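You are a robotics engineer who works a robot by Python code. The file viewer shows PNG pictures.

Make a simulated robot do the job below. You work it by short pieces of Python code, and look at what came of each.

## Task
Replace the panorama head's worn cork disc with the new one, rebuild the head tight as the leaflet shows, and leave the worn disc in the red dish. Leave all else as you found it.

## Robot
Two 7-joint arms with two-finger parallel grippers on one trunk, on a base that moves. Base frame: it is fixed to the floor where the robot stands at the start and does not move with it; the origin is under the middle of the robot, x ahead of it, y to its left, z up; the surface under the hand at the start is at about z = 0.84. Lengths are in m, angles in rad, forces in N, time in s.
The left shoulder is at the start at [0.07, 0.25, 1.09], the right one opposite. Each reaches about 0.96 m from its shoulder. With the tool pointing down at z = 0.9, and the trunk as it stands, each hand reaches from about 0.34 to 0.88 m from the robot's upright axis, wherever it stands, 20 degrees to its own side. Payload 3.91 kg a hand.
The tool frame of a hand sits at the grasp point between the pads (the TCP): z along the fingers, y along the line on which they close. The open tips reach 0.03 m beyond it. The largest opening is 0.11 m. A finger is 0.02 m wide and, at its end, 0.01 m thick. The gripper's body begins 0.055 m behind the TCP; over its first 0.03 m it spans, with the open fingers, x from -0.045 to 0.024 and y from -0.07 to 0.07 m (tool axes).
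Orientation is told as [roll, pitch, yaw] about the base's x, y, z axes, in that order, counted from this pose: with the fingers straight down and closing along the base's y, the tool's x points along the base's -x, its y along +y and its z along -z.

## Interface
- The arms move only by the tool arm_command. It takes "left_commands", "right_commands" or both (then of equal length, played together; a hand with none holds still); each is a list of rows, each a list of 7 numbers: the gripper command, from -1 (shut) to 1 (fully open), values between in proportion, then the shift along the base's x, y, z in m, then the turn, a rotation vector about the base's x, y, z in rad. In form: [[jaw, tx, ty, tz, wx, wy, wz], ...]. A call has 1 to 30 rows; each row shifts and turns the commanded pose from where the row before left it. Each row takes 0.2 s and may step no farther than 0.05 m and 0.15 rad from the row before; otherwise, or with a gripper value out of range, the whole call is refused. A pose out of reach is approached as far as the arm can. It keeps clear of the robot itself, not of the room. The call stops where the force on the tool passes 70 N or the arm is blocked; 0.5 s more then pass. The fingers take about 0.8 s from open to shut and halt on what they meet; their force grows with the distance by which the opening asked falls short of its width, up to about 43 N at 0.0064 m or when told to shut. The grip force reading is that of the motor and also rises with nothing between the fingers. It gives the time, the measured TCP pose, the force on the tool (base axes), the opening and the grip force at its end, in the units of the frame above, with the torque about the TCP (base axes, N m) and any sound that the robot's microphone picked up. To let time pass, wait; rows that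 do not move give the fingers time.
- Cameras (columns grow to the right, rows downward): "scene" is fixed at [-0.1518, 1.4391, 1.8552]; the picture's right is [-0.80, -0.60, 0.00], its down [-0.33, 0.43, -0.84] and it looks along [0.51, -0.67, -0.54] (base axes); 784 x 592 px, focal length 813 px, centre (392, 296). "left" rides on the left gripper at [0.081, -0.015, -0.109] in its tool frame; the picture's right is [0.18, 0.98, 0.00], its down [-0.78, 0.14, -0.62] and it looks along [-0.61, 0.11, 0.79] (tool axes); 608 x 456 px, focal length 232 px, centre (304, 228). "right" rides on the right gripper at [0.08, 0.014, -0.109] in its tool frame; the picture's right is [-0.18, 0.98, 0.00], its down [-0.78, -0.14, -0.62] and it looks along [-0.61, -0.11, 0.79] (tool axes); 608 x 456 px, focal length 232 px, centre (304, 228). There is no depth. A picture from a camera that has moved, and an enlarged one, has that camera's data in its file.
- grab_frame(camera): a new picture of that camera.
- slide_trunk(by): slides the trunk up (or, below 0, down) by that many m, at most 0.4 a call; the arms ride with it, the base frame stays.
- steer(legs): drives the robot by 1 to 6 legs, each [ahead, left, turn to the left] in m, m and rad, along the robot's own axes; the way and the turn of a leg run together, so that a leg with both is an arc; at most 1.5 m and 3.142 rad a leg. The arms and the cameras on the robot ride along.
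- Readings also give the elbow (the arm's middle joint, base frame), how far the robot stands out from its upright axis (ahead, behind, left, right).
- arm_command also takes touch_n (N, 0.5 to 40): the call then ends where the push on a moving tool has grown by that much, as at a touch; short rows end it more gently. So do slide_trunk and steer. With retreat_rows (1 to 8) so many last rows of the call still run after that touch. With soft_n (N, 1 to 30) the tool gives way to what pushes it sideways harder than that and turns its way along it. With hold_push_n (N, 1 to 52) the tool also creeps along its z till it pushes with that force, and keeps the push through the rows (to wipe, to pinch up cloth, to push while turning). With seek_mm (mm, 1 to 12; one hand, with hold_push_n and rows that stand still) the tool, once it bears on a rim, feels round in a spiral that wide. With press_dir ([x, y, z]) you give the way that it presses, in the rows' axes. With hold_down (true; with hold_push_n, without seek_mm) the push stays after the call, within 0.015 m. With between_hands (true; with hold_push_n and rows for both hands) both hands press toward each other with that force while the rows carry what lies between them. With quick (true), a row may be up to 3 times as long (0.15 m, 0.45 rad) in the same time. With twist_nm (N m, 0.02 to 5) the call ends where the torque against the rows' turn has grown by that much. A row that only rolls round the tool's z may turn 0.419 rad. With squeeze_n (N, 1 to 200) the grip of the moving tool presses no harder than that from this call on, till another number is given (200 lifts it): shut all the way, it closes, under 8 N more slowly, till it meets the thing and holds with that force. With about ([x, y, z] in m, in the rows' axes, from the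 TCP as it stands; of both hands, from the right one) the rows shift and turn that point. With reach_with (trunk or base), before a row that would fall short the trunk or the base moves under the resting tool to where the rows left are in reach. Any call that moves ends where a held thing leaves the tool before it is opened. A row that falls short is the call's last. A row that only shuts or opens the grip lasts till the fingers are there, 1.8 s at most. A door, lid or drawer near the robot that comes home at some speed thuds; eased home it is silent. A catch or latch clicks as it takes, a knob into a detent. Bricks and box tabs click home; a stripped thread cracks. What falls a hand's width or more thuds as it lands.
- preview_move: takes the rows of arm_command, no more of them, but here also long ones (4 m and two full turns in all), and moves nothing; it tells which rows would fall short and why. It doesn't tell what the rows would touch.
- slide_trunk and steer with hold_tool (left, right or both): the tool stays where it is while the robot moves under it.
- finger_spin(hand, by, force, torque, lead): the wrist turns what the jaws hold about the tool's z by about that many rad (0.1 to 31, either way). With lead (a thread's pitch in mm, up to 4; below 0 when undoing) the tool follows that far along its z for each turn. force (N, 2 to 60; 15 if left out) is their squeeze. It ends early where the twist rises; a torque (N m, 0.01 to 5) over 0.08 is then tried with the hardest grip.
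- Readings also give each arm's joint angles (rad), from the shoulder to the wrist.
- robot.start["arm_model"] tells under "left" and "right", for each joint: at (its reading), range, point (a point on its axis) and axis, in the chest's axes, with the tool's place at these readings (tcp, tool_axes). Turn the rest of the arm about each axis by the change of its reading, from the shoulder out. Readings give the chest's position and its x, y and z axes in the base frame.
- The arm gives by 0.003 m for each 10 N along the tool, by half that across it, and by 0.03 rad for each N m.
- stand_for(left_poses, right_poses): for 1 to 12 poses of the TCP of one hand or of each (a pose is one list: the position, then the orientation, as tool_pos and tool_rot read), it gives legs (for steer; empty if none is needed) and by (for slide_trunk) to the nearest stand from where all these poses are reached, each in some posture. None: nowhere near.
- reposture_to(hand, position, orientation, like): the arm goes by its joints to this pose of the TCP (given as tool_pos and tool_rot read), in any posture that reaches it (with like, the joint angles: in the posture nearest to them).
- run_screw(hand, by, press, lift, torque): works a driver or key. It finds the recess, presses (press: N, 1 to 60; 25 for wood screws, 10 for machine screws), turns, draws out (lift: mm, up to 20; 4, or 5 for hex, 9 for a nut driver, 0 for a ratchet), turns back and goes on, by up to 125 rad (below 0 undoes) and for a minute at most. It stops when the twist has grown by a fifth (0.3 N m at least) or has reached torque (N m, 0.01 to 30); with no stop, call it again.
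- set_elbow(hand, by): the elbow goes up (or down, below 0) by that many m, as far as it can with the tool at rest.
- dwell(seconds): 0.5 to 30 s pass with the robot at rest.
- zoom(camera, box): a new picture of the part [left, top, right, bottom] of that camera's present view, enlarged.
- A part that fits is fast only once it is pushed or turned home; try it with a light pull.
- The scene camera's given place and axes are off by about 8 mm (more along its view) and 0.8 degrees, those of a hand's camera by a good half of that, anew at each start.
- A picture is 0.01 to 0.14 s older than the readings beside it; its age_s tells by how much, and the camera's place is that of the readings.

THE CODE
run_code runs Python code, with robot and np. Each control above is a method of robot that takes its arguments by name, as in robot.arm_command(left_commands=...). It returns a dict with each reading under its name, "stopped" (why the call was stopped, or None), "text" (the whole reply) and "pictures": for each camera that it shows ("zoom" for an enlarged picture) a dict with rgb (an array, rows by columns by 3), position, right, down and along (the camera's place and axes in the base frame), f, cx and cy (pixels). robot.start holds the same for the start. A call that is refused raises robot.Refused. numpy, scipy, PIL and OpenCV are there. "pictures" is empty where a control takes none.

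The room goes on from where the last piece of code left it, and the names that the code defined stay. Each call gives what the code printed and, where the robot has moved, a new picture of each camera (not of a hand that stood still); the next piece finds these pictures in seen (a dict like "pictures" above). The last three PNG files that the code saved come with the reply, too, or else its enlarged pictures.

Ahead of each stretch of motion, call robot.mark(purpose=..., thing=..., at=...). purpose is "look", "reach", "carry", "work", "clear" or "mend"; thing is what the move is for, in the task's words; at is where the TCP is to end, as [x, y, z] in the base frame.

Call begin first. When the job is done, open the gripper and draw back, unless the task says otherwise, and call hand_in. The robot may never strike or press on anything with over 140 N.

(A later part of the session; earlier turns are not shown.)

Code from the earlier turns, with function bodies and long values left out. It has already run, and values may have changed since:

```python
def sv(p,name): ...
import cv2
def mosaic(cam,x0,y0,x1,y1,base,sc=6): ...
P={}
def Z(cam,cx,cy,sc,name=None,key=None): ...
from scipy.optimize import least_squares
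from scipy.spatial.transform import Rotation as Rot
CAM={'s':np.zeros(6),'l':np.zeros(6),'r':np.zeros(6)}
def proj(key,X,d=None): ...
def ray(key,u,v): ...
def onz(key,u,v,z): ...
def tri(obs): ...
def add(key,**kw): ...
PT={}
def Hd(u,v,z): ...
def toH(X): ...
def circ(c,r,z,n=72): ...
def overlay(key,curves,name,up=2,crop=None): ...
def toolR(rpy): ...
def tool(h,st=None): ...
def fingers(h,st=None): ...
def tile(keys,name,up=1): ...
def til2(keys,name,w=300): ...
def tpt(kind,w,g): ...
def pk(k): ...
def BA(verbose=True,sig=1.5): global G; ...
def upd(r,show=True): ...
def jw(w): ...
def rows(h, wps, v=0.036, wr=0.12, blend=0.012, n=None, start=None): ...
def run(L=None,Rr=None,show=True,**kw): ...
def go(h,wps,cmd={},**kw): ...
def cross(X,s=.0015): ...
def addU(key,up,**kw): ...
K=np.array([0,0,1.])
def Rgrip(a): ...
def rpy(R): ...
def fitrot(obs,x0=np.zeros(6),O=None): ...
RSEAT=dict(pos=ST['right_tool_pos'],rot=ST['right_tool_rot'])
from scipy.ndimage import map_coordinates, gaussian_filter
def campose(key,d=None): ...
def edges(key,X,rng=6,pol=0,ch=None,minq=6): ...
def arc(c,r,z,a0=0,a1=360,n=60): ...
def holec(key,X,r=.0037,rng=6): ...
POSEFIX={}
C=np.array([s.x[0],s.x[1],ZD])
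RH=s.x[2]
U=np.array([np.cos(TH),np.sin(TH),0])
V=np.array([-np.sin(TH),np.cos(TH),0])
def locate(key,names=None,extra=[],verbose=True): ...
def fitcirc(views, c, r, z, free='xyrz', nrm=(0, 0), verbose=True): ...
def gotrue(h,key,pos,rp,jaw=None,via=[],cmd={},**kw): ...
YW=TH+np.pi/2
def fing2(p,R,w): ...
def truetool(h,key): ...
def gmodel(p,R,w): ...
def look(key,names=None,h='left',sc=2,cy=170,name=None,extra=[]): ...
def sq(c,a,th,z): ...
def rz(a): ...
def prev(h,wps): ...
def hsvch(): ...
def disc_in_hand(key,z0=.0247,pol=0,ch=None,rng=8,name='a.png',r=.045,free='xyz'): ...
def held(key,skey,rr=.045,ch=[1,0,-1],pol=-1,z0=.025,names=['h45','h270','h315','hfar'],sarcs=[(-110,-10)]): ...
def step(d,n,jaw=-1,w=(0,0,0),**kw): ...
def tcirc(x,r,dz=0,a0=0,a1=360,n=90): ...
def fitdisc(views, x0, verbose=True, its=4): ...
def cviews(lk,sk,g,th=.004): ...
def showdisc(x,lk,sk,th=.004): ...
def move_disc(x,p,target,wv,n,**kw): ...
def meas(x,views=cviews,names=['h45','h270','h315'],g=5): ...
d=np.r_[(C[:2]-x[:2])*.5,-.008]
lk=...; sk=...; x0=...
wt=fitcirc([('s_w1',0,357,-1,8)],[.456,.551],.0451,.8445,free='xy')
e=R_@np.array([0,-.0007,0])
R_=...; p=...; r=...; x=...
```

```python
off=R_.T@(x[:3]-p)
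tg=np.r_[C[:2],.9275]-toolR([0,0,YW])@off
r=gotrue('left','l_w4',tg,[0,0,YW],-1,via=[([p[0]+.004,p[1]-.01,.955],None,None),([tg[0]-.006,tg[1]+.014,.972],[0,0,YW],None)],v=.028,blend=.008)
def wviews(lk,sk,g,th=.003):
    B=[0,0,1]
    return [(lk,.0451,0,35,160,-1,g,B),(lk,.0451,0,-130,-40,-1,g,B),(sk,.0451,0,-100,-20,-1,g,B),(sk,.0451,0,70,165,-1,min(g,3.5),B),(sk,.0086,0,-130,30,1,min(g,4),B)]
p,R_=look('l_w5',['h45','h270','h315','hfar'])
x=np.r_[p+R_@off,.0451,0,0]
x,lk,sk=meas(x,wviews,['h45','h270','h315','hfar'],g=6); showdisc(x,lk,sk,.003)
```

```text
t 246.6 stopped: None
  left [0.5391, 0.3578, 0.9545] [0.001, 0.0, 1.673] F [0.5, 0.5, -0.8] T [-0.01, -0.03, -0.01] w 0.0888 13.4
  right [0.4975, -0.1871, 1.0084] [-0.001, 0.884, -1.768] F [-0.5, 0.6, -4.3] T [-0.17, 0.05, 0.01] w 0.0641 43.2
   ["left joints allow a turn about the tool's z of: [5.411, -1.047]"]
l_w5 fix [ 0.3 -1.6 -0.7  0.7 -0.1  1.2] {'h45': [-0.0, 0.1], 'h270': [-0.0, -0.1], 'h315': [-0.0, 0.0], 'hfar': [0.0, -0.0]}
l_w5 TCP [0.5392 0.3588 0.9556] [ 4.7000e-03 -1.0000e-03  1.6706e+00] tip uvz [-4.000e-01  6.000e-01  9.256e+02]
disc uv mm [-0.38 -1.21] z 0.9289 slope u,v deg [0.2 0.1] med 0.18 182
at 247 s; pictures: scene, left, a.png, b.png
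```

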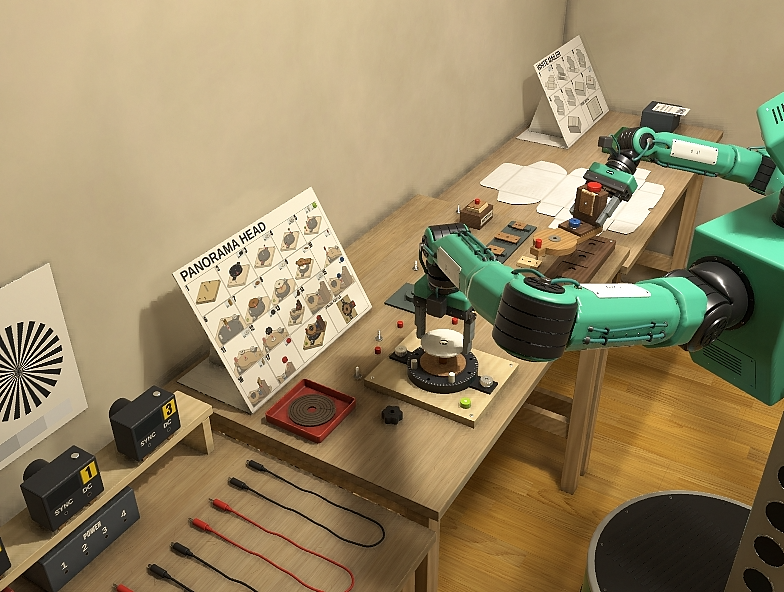

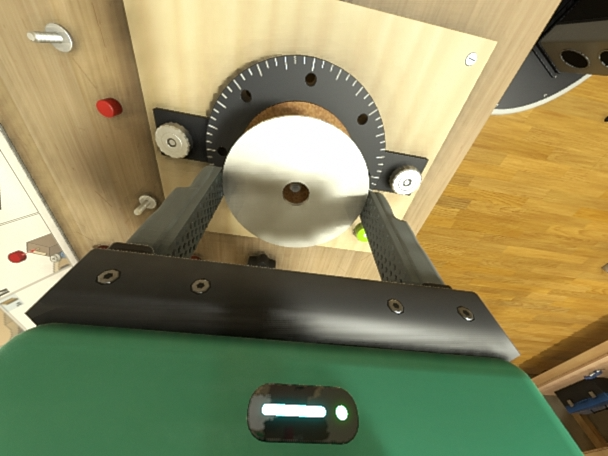

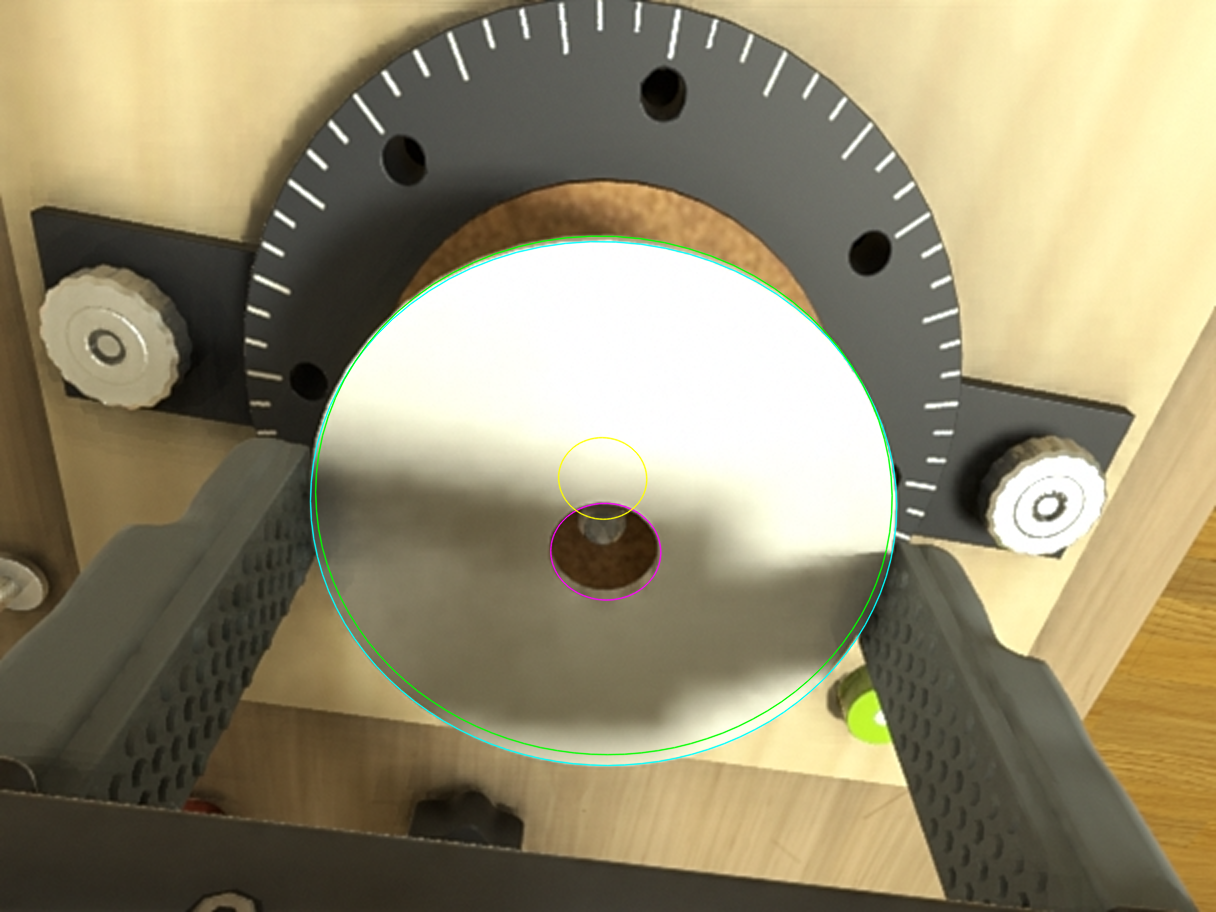

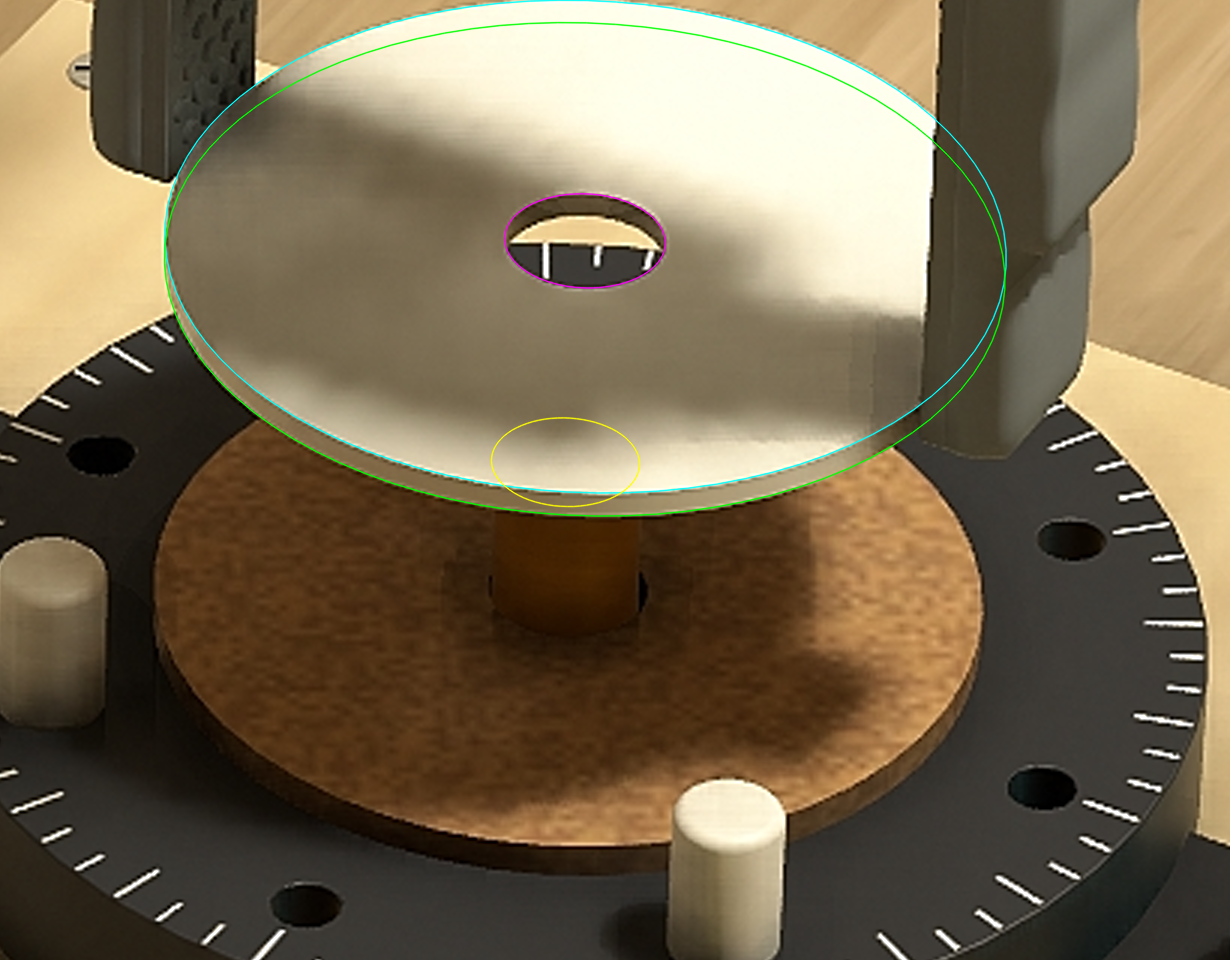

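```python
BT=Hd(0,.0002,0)[:2]
d=np.r_[(BT-x[:2])*.9,.9062-x[2]]
r=step(d,6,touch_n=3,show=False); print(r['left_force'],r['stopped'])
x0=x.copy(); x0[:3]+=d; x,lk,sk=meas(x0,wviews)
for i in range(8):
    e=BT-x[:2]; err=np.linalg.norm(e)
    dz=-.0002 if (err>.0005 and x[2]<.9052) else (-.0007 if err>.0005 else -.0014)
    d=np.r_[e*.6,dz]
    r=run([[-1,*(d*.6),0,0,0],[-1,*(d*.4),0,0,0]],show=False); print(r['left_force'],r['stopped'])
    x0=x.copy(); x0[:3]+=d
    x,lk,sk=meas(x0,wviews)
    if np.hypot(x[4],x[5])>.05 or x[2]<.9022: break
showdisc(x,lk,sk,.003)
```

```text
[-0.7, 0.5, -1.0] None
disc uv mm [0.52 0.18] z 0.9053 slope u,v deg [0.  0.1] med 0.18 181
[0.0, -0.1, -0.9] None
disc uv mm [0.88 0.7 ] z 0.905 slope u,v deg [0.1 0.1] med 0.19 184
[0.7, 0.1, -0.2] None
disc uv mm [0.15 0.6 ] z 0.9046 slope u,v deg [0.1 0.1] med 0.16 185
[0.1, -1.1, -0.7] None
disc uv mm [-0.48  0.21] z 0.9034 slope u,v deg [0.1 0.1] med 0.17 182
[-0.2, 0.3, 0.3] None
disc uv mm [-0.25  0.67] z 0.9019 slope u,v deg [0.1 0.1] med 0.16 183
at 251 s; pictures: scene, left, a.png, b.png
```

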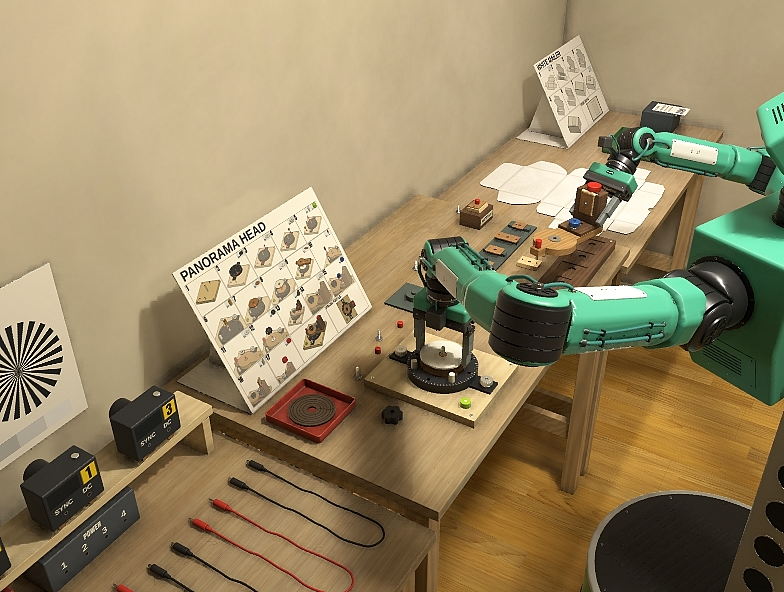

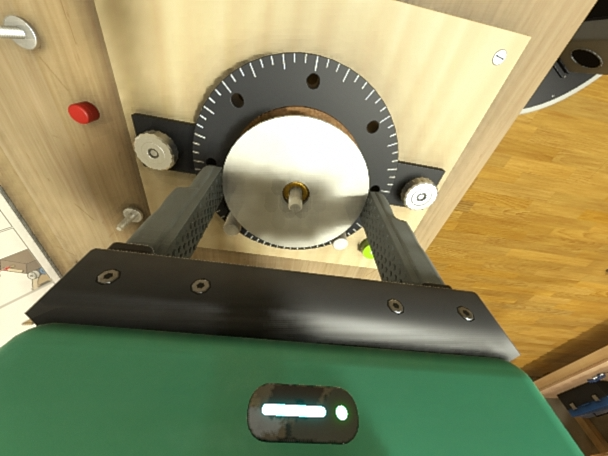

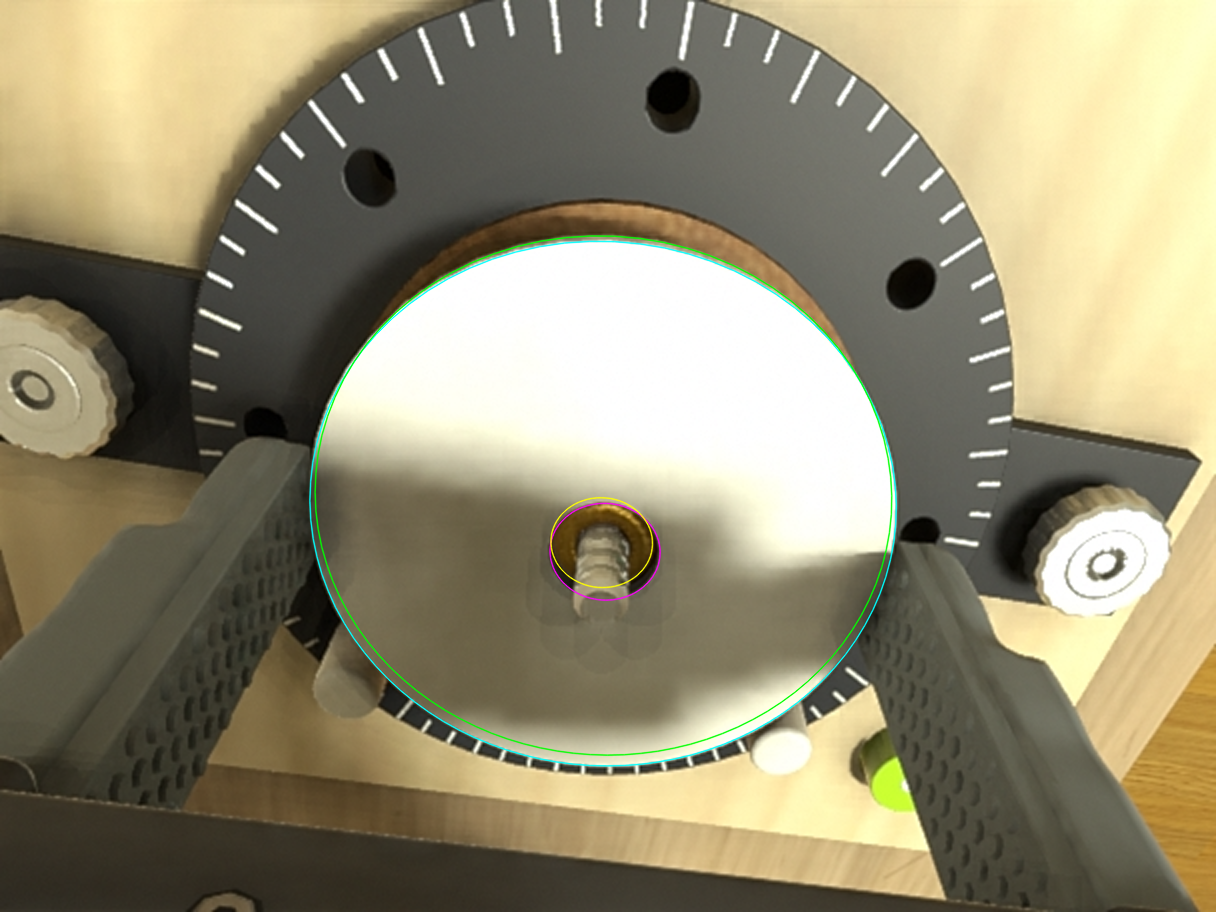

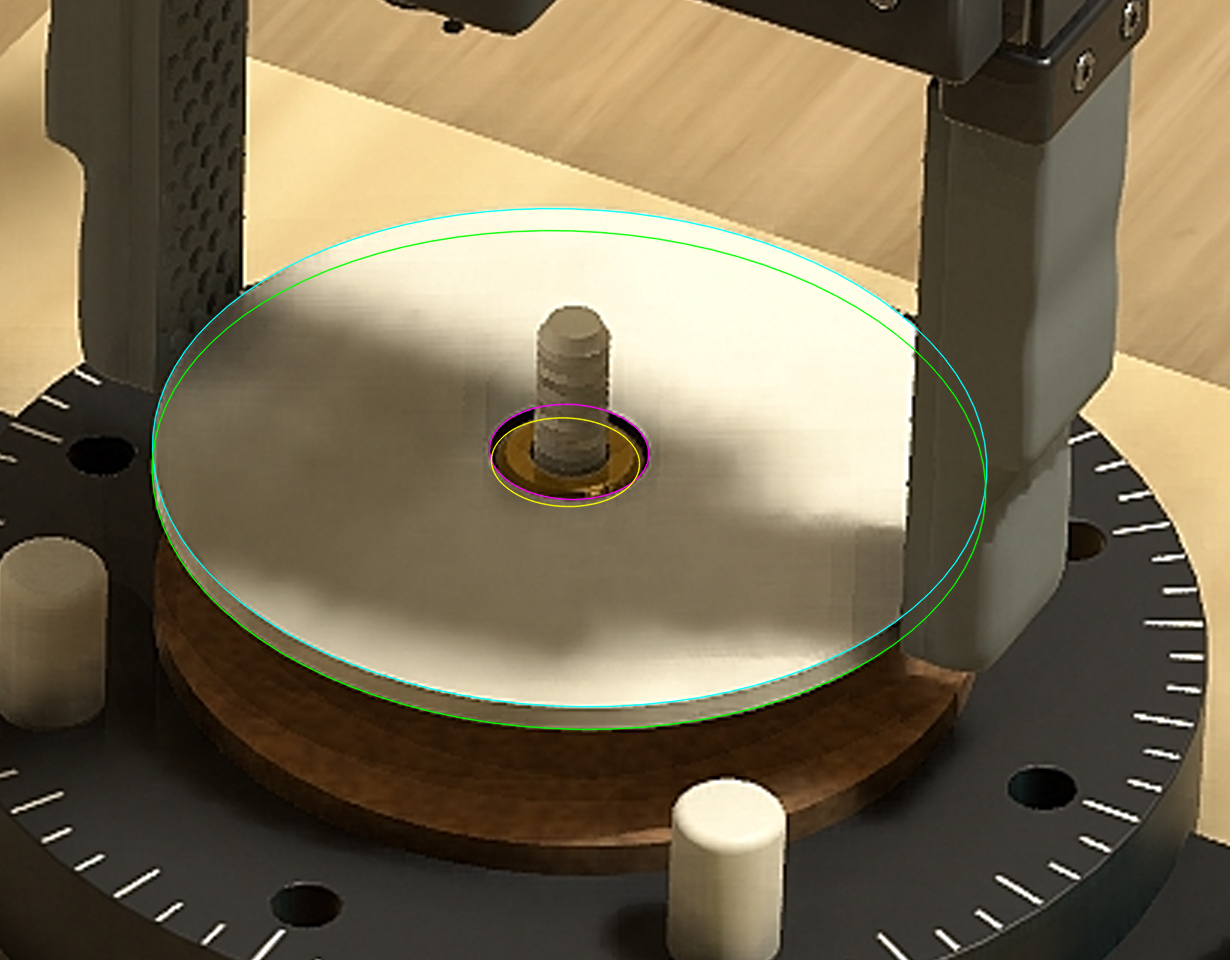

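```python
d=np.r_[(C[:2]-x[:2])*.5,-.008]
r=step(d,5,touch_n=3,show=False); print(r['left_force'],r['stopped'])
x0=x.copy(); x0[:3]+=d; x,lk,sk=meas(x0,wviews)
if np.hypot(x[4],x[5])<.06 and not r['stopped']:
    e=(C[:2]-x[:2])*.5
    r=run([[-1,e[0],e[1],-.0015,0,0,0]]+[[-1,0,0,z,0,0,0] for z in [-.002,-.0015,-.001,-.001,-.001,-.001,-.001,-.0005]],touch_n=2.5)
    x0=x.copy(); x0[2]=.886; x0[:2]+=e; x,lk,sk=meas(x0,wviews,g=6)
showdisc(x,lk,sk,.003)
```

```text
[-0.2, 0.1, 0.0] None
disc uv mm [0.19 0.28] z 0.8941 slope u,v deg [0.  0.2] med 0.17 180
t 254.4 stopped: stopped in row 8 (left hand): the force on the tool changed by as much as was asked; the commanded pose now lies on the row's line, as far along as the tool got
  left [0.5392, 0.3582, 0.9121] [-0.001, 0.0, 1.673] F [1.3, 0.1, 1.1] T [0.02, -0.03, -0.01] w 0.0888 12.7
  right [0.4977, -0.1872, 1.0082] [-0.001, 0.884, -1.768] F [0.7, 0.7, -3.4] T [-0.17, 0.06, 0.01] w 0.0641 43.0
   ["left joints allow a turn about the tool's z of: [5.411, -1.047]", "stopped in row 8 (left hand): the force on the tool changed by as much as was asked; the commanded pose now lies on the row's line, as far along as the tool got"]
disc uv mm [-0.06 -0.09] z 0.886 slope u,v deg [0.1 0.1] med 0.16 150
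at 254 s; pictures: scene, left, a.png, b.png
```

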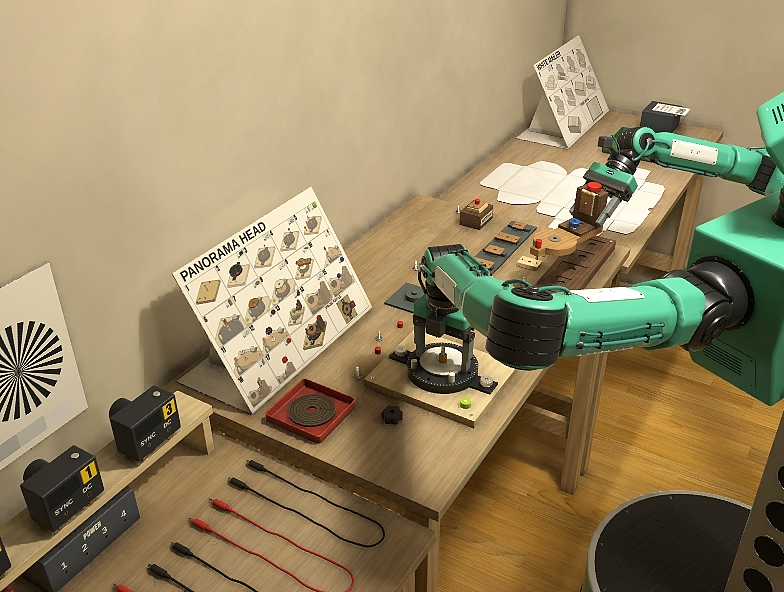

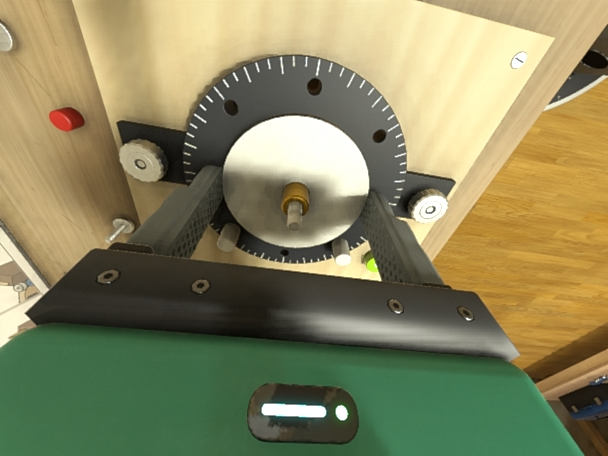

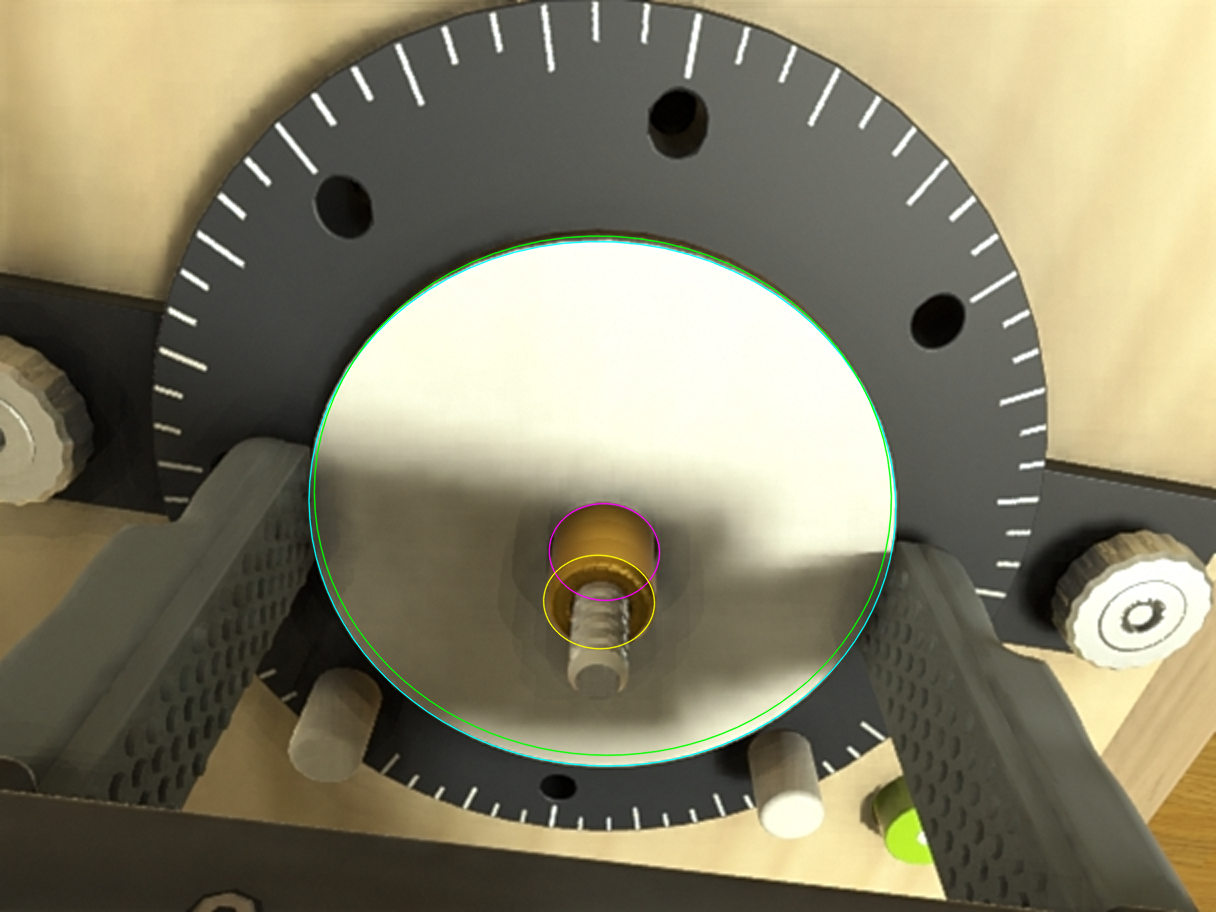

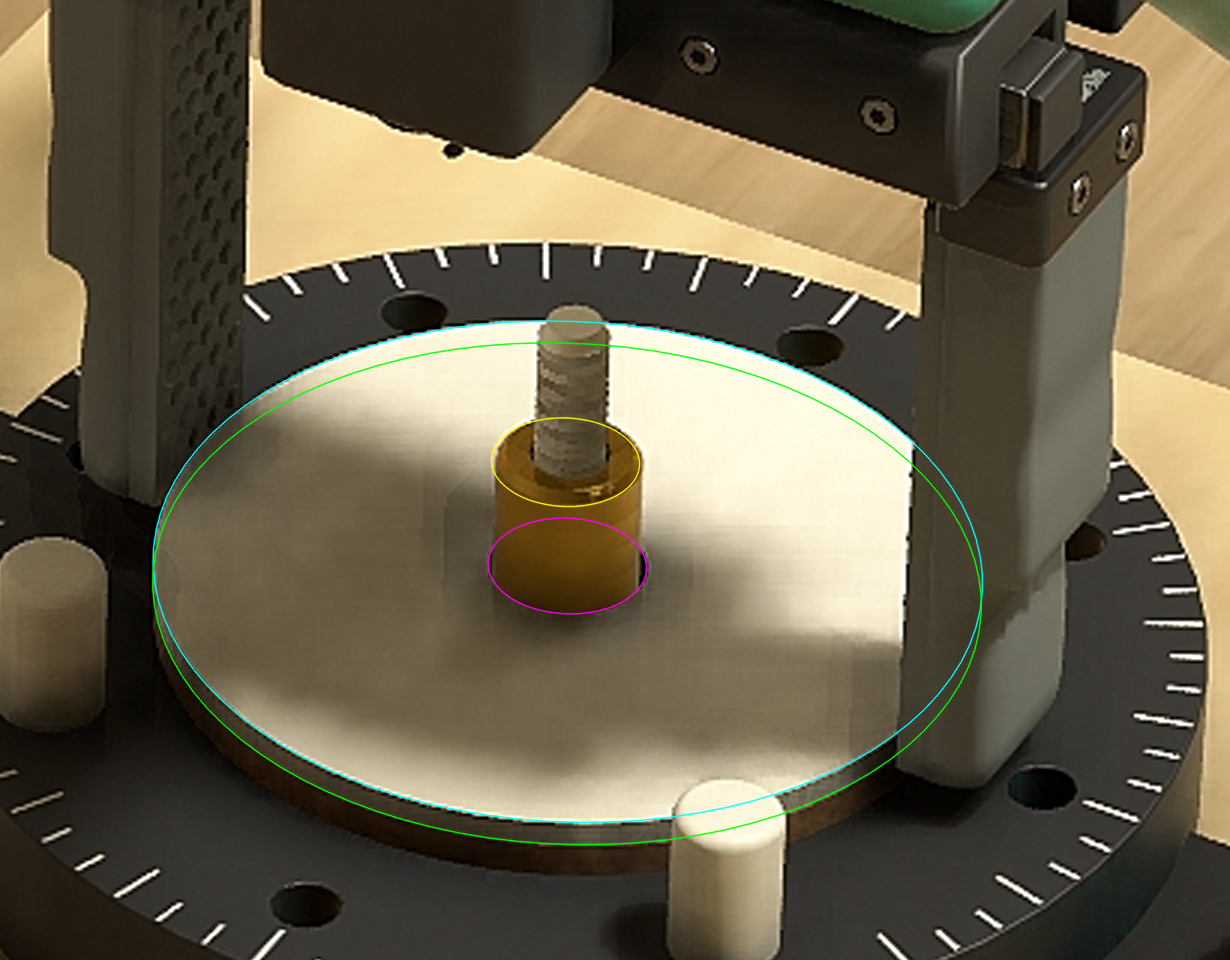

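```python
robot.mark(purpose='clear',thing='white disc',at=[C[0],C[1],.96])
r=run([[jw(.094),0,0,.0003,0,0,0],[jw(.1),0,0,.001,0,0,0]],show=False)
p,_,_=tool('left')
KN=np.array([.5455,.5155])
robot.mark(purpose='reach',thing='star knob',at=[KN[0],KN[1],.8767])
r=go('left',[([p[0],p[1],.965],None,jw(.102)),([KN[0],KN[1]-.015,.96],[0,0,1.674],jw(.07)),([KN[0],KN[1],.93],None,jw(.058)),([KN[0],KN[1],.9],None,jw(.056))],v=.028,blend=.008)
Z('left',297,180,4,'a.png','l_kn1'); Z('scene',393,410,6,'b.png','s_kn1')
```

```text
t 258.4 stopped: None
  left [0.5446, 0.5162, 0.9019] [0.0, 0.006, 1.673] F [0.3, 0.8, -0.1] T [0.01, -0.02, 0.01] w 0.0694 0.1
  right [0.4977, -0.1871, 1.0083] [-0.001, 0.884, -1.768] F [-0.2, -0.1, -4.1] T [-0.18, 0.05, 0.01] w 0.0641 42.6
   ["left joints allow a turn about the tool's z of: [4.887, -1.745]"]
at 259 s; pictures: scene, left, a.png, b.png
```

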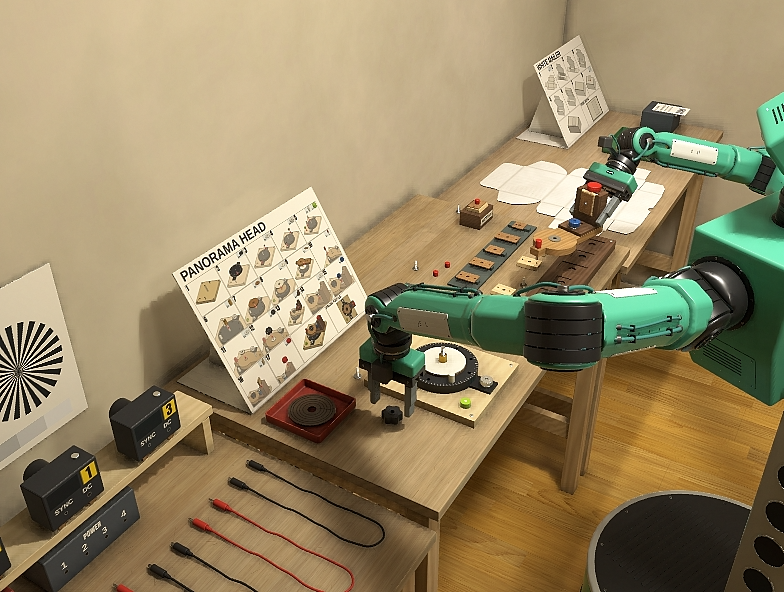

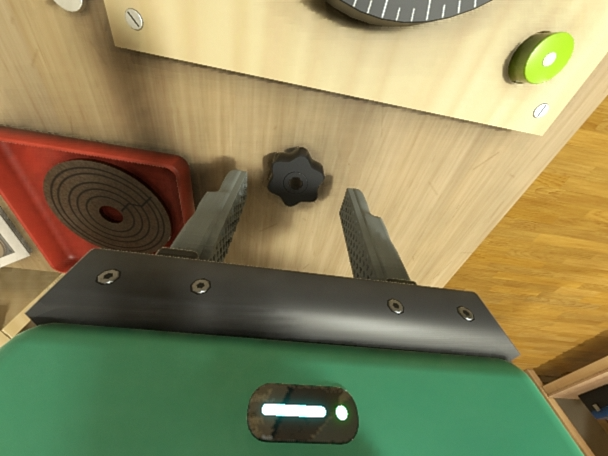

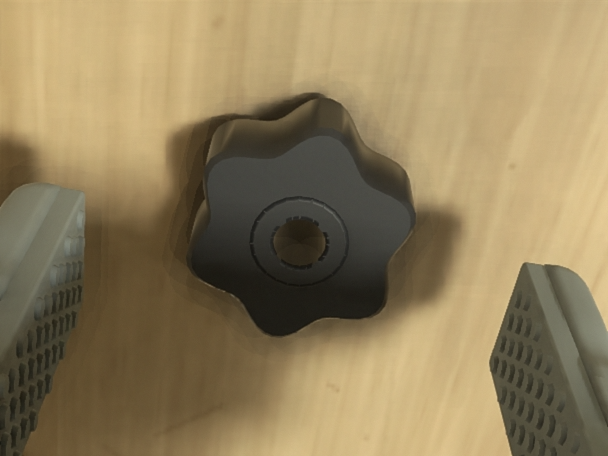

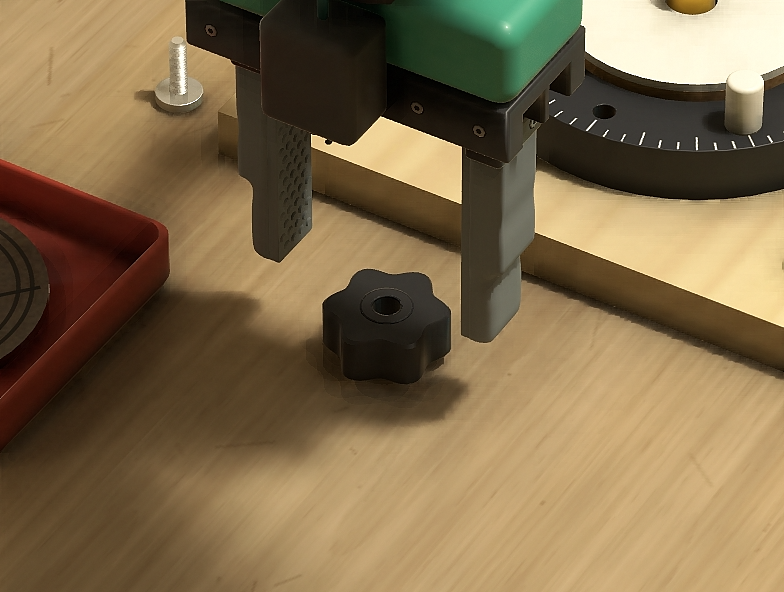

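```python
def intool(key,uv,zt):
    p,R_=truetool('left',key); c,d=ray(key,*uv); c=(c-p)@R_; d=d@R_; return c+d*(zt-c[2])/d[2]
for k,uv in [('l_kp',(298,273)),('l_k7',(296,284)),('l_k6',(296,274)),('l_k3',(294,281)),('l_k2',(301,289))]:
    p,R_=truetool('left',k); print(k,(intool(k,uv,.0145)*1000).round(1),p[2].round(4))
kn=tri([('l_kn1',299,241),('s_kn1',387,303)]); print(kn)
kn=onz('l_kn1',299,241,.8625)
off=intool('l_kp',(298,273),.0145)
tg=kn-toolR([0,0,1.674])@off; print(kn,tg)
r=gotrue('left','l_kn1',tg,[0,0,1.674],jw(.042),v=.008,cmd=dict(squeeze_n=200))
Z('left',297,195,4,'a.png','l_kn2')
```

```text
l_kp [ 0.5  0.  14.5] 0.8767
l_k7 [ 0.6 -0.1 14.5] 0.9499
l_k6 [ 1.9 -0.3 14.5] 0.9438
l_k3 [ 0.9 -0.4 14.5] 0.9408
l_k2 [ 1.2  0.2 14.5] 0.9382
[0.5462681  0.5154316  0.86171408]
[0.5465945  0.51520456 0.8625    ] [0.54654765 0.5157393  0.877     ]
t 260.8 stopped: None
  left [0.5461, 0.5154, 0.8772] [-0.005, 0.0, 1.675] F [-0.5, 0.4, 0.2] T [0.02, -0.04, -0.03] w 0.0414 0.0
  right [0.4977, -0.1872, 1.0082] [-0.001, 0.884, -1.768] F [-0.2, -0.4, -2.7] T [-0.21, 0.03, -0.01] w 0.0641 43.0
   ["left joints allow a turn about the tool's z of: [4.887, -1.047]"]
at 261 s; pictures: scene, left, a.png
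```

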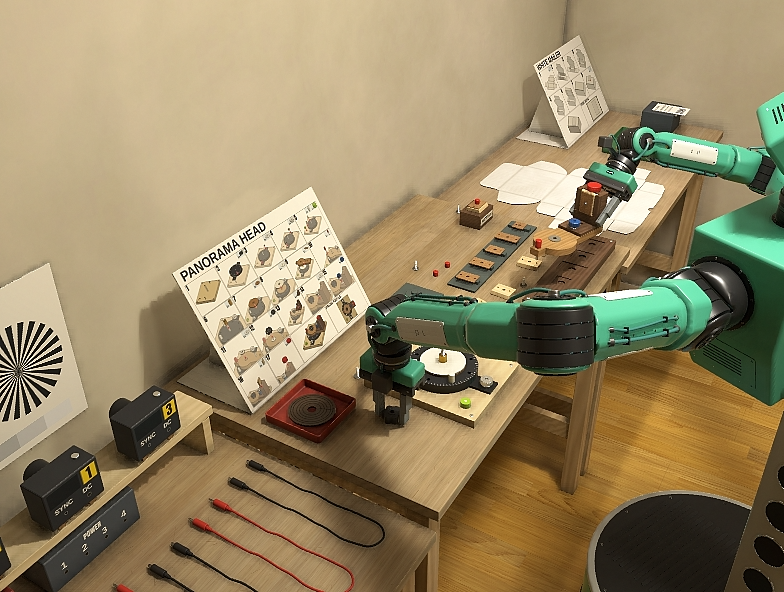

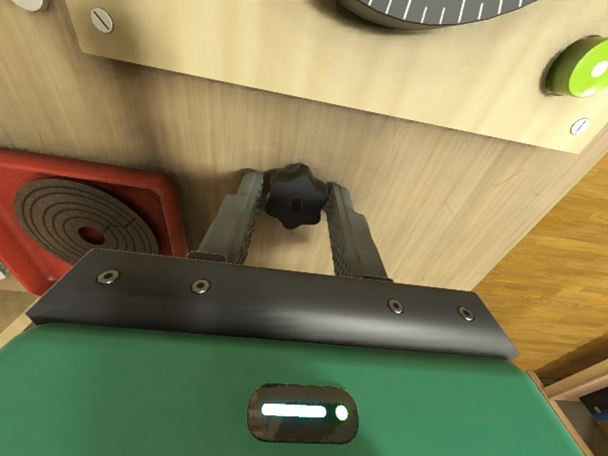

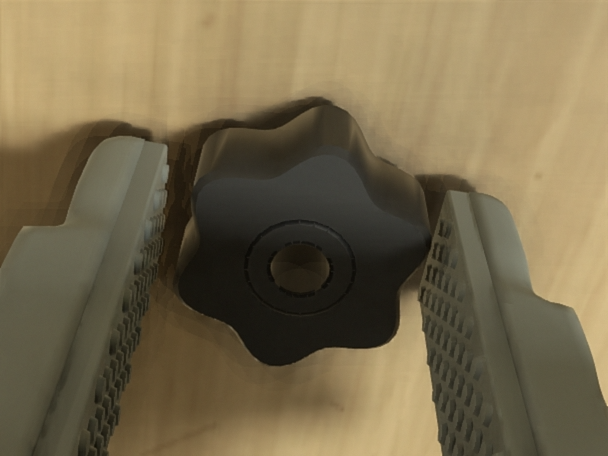

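```python
r=run([[-1,0,0,0,0,0,0]],squeeze_n=25)
if r['left_grip_width']>.03:
    pr,_,_=tool('right'); pl_,_,_=tool('left'); S0=np.array(RSEAT['pos'])
    Rw=rows('right',[([S0[0],S0[1],1.012],RSEAT['rot'],-1),([S0[0],S0[1],.984],None,None)],v=.026,blend=.005)
    Lw=rows('left',[([pl_[0],pl_[1],.99],None,-1)],v=.02)
    Lw=Lw+[[-1,0,0,0,0,0,0]]*(len(Rw)-len(Lw))
    t=robot.preview_move(left_commands=Lw,right_commands=Rw)['text']; print(len(Rw),t)
    print((np.cumsum(np.array(Rw)[:,1:4],0)+pr).round(3)[-7:])
    if 'every row' in t:
        robot.mark(purpose='carry',thing='rotor: back onto the bush',at=list(S0))
        r=run(Lw,Rw)
        Z('right',315,130,2.2,'a.png','r_r1'); Z('scene',445,345,6,'b.png','s_r1'); Z('right',298,82,6,'c.png','r_w25')
```

```text
t 261.4 stopped: None
  left [0.5458, 0.5153, 0.8774] [-0.003, 0.002, 1.675] F [0.0, -1.1, 1.1] T [0.0, -0.02, -0.01] w 0.0349 21.2
  right [0.4977, -0.1872, 1.0083] [-0.001, 0.885, -1.766] F [0.1, -0.3, -4.0] T [-0.2, 0.01, -0.01] w 0.0641 42.2
   ["left joints allow a turn about the tool's z of: [4.887, -1.047]"]
23 every row is in reach
[[0.543 0.169 1.011]
 [0.547 0.194 1.012]
 [0.549 0.217 1.012]
 [0.551 0.23  1.007]
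 [0.551 0.231 0.995]
 [0.551 0.231 0.987]
 [0.551 0.231 0.984]]
t 267.1 stopped: None
  left [0.5464, 0.5137, 0.9912] [-0.003, 0.002, 1.675] F [0.6, -0.4, 0.7] T [0.01, -0.02, -0.03] w 0.0349 21.6
  right [0.552, 0.2302, 0.9835] [0.0, 0.881, -1.463] F [0.0, 0.5, -3.4] T [-0.24, 0.01, 0.01] w 0.0641 42.6
   ["left joints allow a turn about the tool's z of: [4.887, -1.571]", "right joints allow a turn about the tool's z of: [4.189, -2.269]"]
at 267 s; pictures: scene, right, left, a.png, b.png, c.png
```

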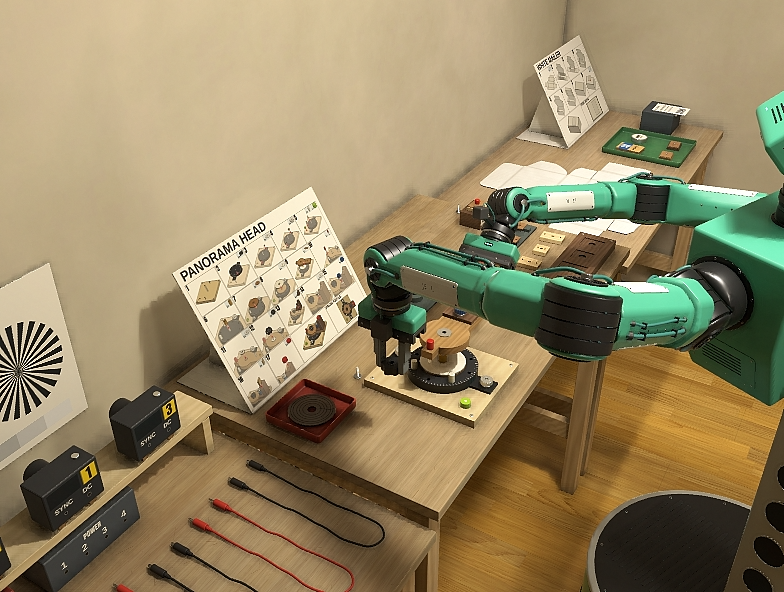

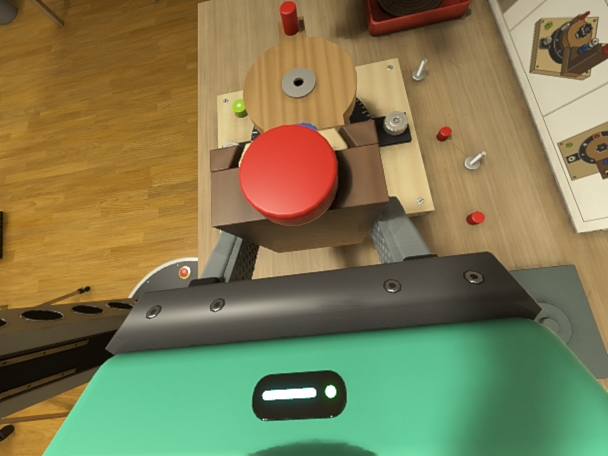

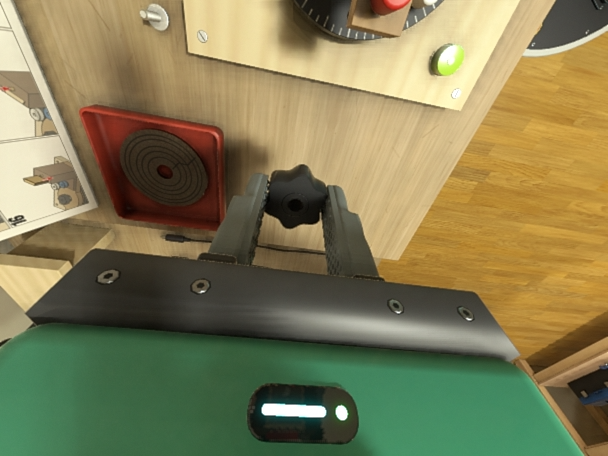

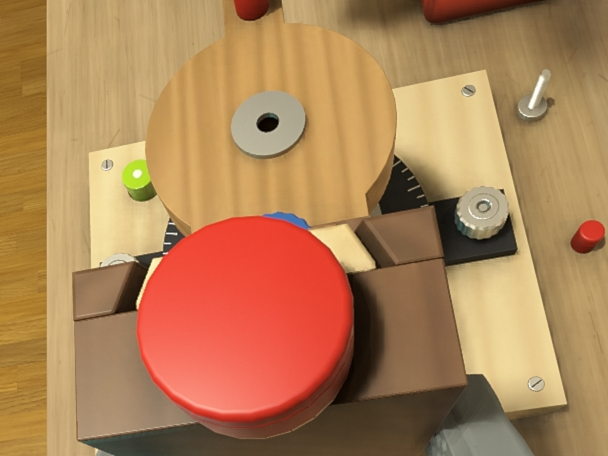

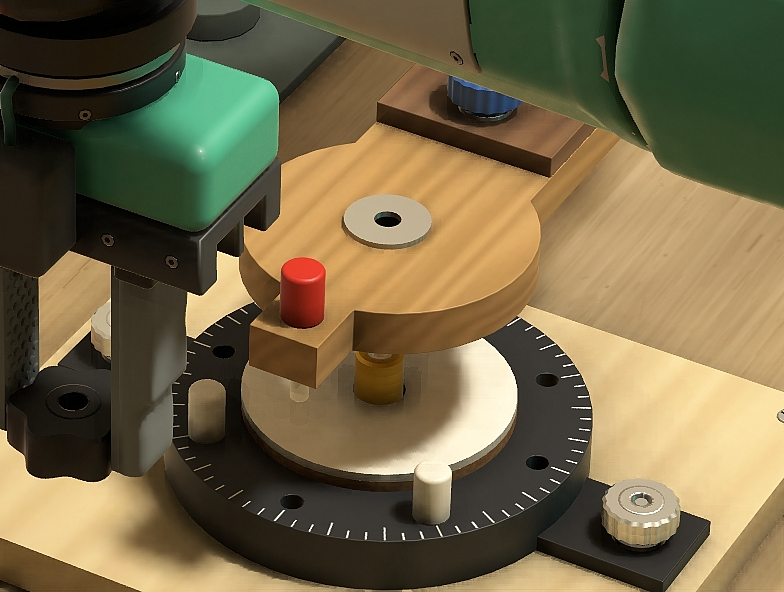

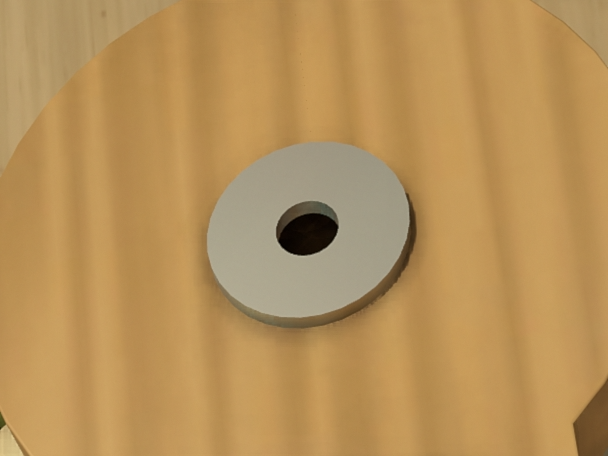

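```python
def edges3(key,X,rng,minq=2.5):
    im=P[key].setdefault('_g',gaussian_filter(np.asarray(P[key]['rgb']).astype(float),(.8,.8,0)))
    q=proj(key,X); t=np.gradient(q,axis=0); n=np.c_[t[:,1],-t[:,0]]; n/=np.linalg.norm(n,axis=1)[:,None]
    s=np.arange(-rng,rng+.01,.25); pts=q[:,None]+s[None,:,None]*n[:,None]
    sc=np.sqrt(sum((np.gradient(map_coordinates(im[...,c],[pts[...,1],pts[...,0]],order=1,mode='nearest'),axis=1)*4)**2 for c in range(3))/3)
    i=sc.argmax(1); best=sc[np.arange(len(q)),i]
    ok=(best>minq)&(i>0)&(i<len(s)-1)&(q[:,0]>3)&(q[:,1]>3)&(q[:,0]<im.shape[1]-3)&(q[:,1]<im.shape[0]-3)
    off=np.array([(s[max(0,j-3):j+4]*sc[a,max(0,j-3):j+4]**2).sum()/max(1e-9,(sc[a,max(0,j-3):j+4]**2).sum()) for a,j in enumerate(i)])
    return q+off[:,None]*n,n,ok
def seg(a,b,n=12): return np.linspace(np.array(a,float),np.array(b,float),n)
def carc(r,z,a0,a1,c=(0,0)): return arc(c,r,z,a0,a1,int(abs(a1-a0)/3)+2)
B0=np.array([U,V,K]).T
def rotX(x,X): return np.array([C[0],C[1],0])+B0@x[:3]+X@(B0@Rot.from_rotvec(x[3:6]).as_matrix()).T
TK=.0156
CS=[carc(.048,0,-38,-5),carc(.048,0,110,218),carc(.048,-TK,110,190),seg([-.012,.048,0],[-.012,.068,0]),seg([-.010,.07,0],[.010,.07,0]),seg([-.012,.07,-.002],[-.012,.07,-.014],8),seg([.012,.07,-.002],[.012,.07,-.014],8),seg([-.010,.07,-TK],[.010,.07,-TK]),seg([-.012,.048,-TK],[-.012,.068,-TK])]
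CR=[carc(.048,0,-10,72),carc(.048,0,108,200),seg([-.012,.049,0],[-.012,.062,0]),seg([.012,.049,0],[.012,.062,0]),seg([-.0325,-.133,.0828],[-.0325,-.114,.0828]),seg([.0325,-.133,.0828],[.0325,-.114,.0828]),seg([-.031,-.135,.0828],[-.016,-.135,.0828]),seg([.02,-.135,.0828],[.031,-.135,.0828])]
def locR(key,verbose=True):
    POSEFIX.pop(pk(key),None); c0=CAM['r']; fix=np.zeros(6); H,W=P[key]['rgb'].shape[:2]
    F={n:(PT[n],.0039) for n in ['sNL','sFL','sFR','sNR']}; F['green']=(PT['green'],.0025)
    g=np.asarray(P[key]['rgb']).astype(float); ratio=gaussian_filter(g[...,2]/(g[...,0]+20),1)
    F={n:v for n,v in F.items() if 10<proj(key,v[0])[0]<W-10 and 10<proj(key,v[0])[1]<H-10}
    best=None
    ins=[proj(key,arc(X,r*.7,X[2],0,330,12)) for X,r in F.values()]; outs=[proj(key,arc(X,r*1.35,X[2],0,330,12)) for X,r in F.values()]
    for du in np.arange(-10,10.1,1):
        for dv in np.arange(-10,10.1,1):
            sc=sum(np.mean(np.clip(map_coordinates(ratio,[a[:,1]+dv,a[:,0]+du],order=1)-map_coordinates(ratio,[b[:,1]+dv,b[:,0]+du],order=1),-.2,.2)) for a,b in zip(ins,outs))
            if best is None or sc>best[0]: best=(sc,du,dv)
    obs=[]
    for n,(X,r) in F.items():
        q=proj(key,X)+best[1:]
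        for it in range(3):
            e=proj(key,arc(X,r*1.5,X[2],0,350,36))-proj(key,X)+q
            m=np.zeros((H,W),np.uint8); cv2.fillPoly(m,[np.round(e).astype(np.int32)],1)
            bg=np.median(map_coordinates(ratio,[e[:,1],e[:,0]],order=1)); w=np.clip((ratio-bg-.04)/.06,0,1)*m
            if w.sum()<5: break
            yy,xx=np.mgrid[:H,:W]; q=np.array([(w*xx).sum(),(w*yy).sum()])/w.sum()
        fill=w.sum()/m.sum()
        if .25<fill<.75: obs.append((n,X,q))
    f=lambda x:np.r_[np.concatenate([(proj(key,X,c0+x)-uv)/.5 for n,X,uv in obs]),x/[.002,.002,.002,.002,.002,.002]]
    s=least_squares(f,fix,x_scale=.001,loss='soft_l1'); POSEFIX[pk(key)]=s.x
    if verbose: print(key,'fix',(s.x*1000).round(1),{n:(proj(key,X)-uv).round(1).tolist() for n,X,uv in obs})
def fitrotor(sk,rk,x0,g=7,cs=None):
    x=np.array(x0,float); L=[(sk,c) for c in (cs or CS)]+[(rk,c) for c in CR]
    for it in range(5):
        E=[(k,c)+edges3(k,rotX(x,c),g if it<2 else 2.5) for k,c in L]
        f=lambda y:np.concatenate([np.sum((proj(k,rotX(y,c))-e)*n,1)[ok] for k,c,e,n,ok in E])
        s=least_squares(f,x,x_scale=.001,loss='cauchy',f_scale=.7); x=s.x
    bore=toH(rotX(x,np.array([[0,0,-TK]]))[0]); pin=toH(rotX(x,np.array([[0,RH,-.033]]))[0])
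    print('top uv',(x[:2]*1000).round(2),'z',x[2].round(4),'rot deg',np.degrees(x[3:]).round(2),'| bore',(bore[:2]*1000).round(2),'pin err',((pin[:2]-[0,RH])*1000).round(2),'med',np.median(np.abs(s.fun)).round(2))
    return x
def showrot(x,sk,rk):
    ex=[rotX(x,carc(.014,.002,0,360)),rotX(x,carc(.007,.018,0,360,(0,RH))),rotX(x,seg([0,RH,-TK],[0,RH,-.033]))]
    overlay(sk,[rotX(x,c) for c in CS]+ex,'a.png',up=3,crop=[200,130,600,540]); overlay(rk,[rotX(x,c) for c in CR]+ex,'b.png')
locR('r_seat'); xs=fitrotor('s_k8','r_seat',[0,0,.9015,0,0,0])
locR('r_r1'); x=fitrotor('s_r1','r_r1',xs+[0,0,.049,0,0,0]); showrot(x,'s_r1','r_r1')
```

```text
r_seat fix [-1.2 -0.4  2.   1.1 -1.   1.7] {'sNL': [-0.1, -0.6], 'sFR': [0.0, 0.3], 'sNR': [0.2, -0.6], 'green': [-0.3, 0.7]}
top uv [-1.22  0.38] z 0.9022 rot deg [ 0.74 -0.18  0.11] | bore [-1.18  0.59] pin err [-1.23  0.81] med 0.33
r_r1 fix [-1.4 -0.2  1.   0.4 -0.5  0.7] {'sNL': [0.1, -0.7], 'sFR': [-0.1, 0.0], 'green': [-0.1, 0.5]}
top uv [-1.56 -0.34] z 0.9517 rot deg [ 0.31 -0.57  0.43] | bore [-1.4  -0.25] pin err [-1.66 -0.16] med 0.43
at 267 s; pictures: a.png, b.png
```

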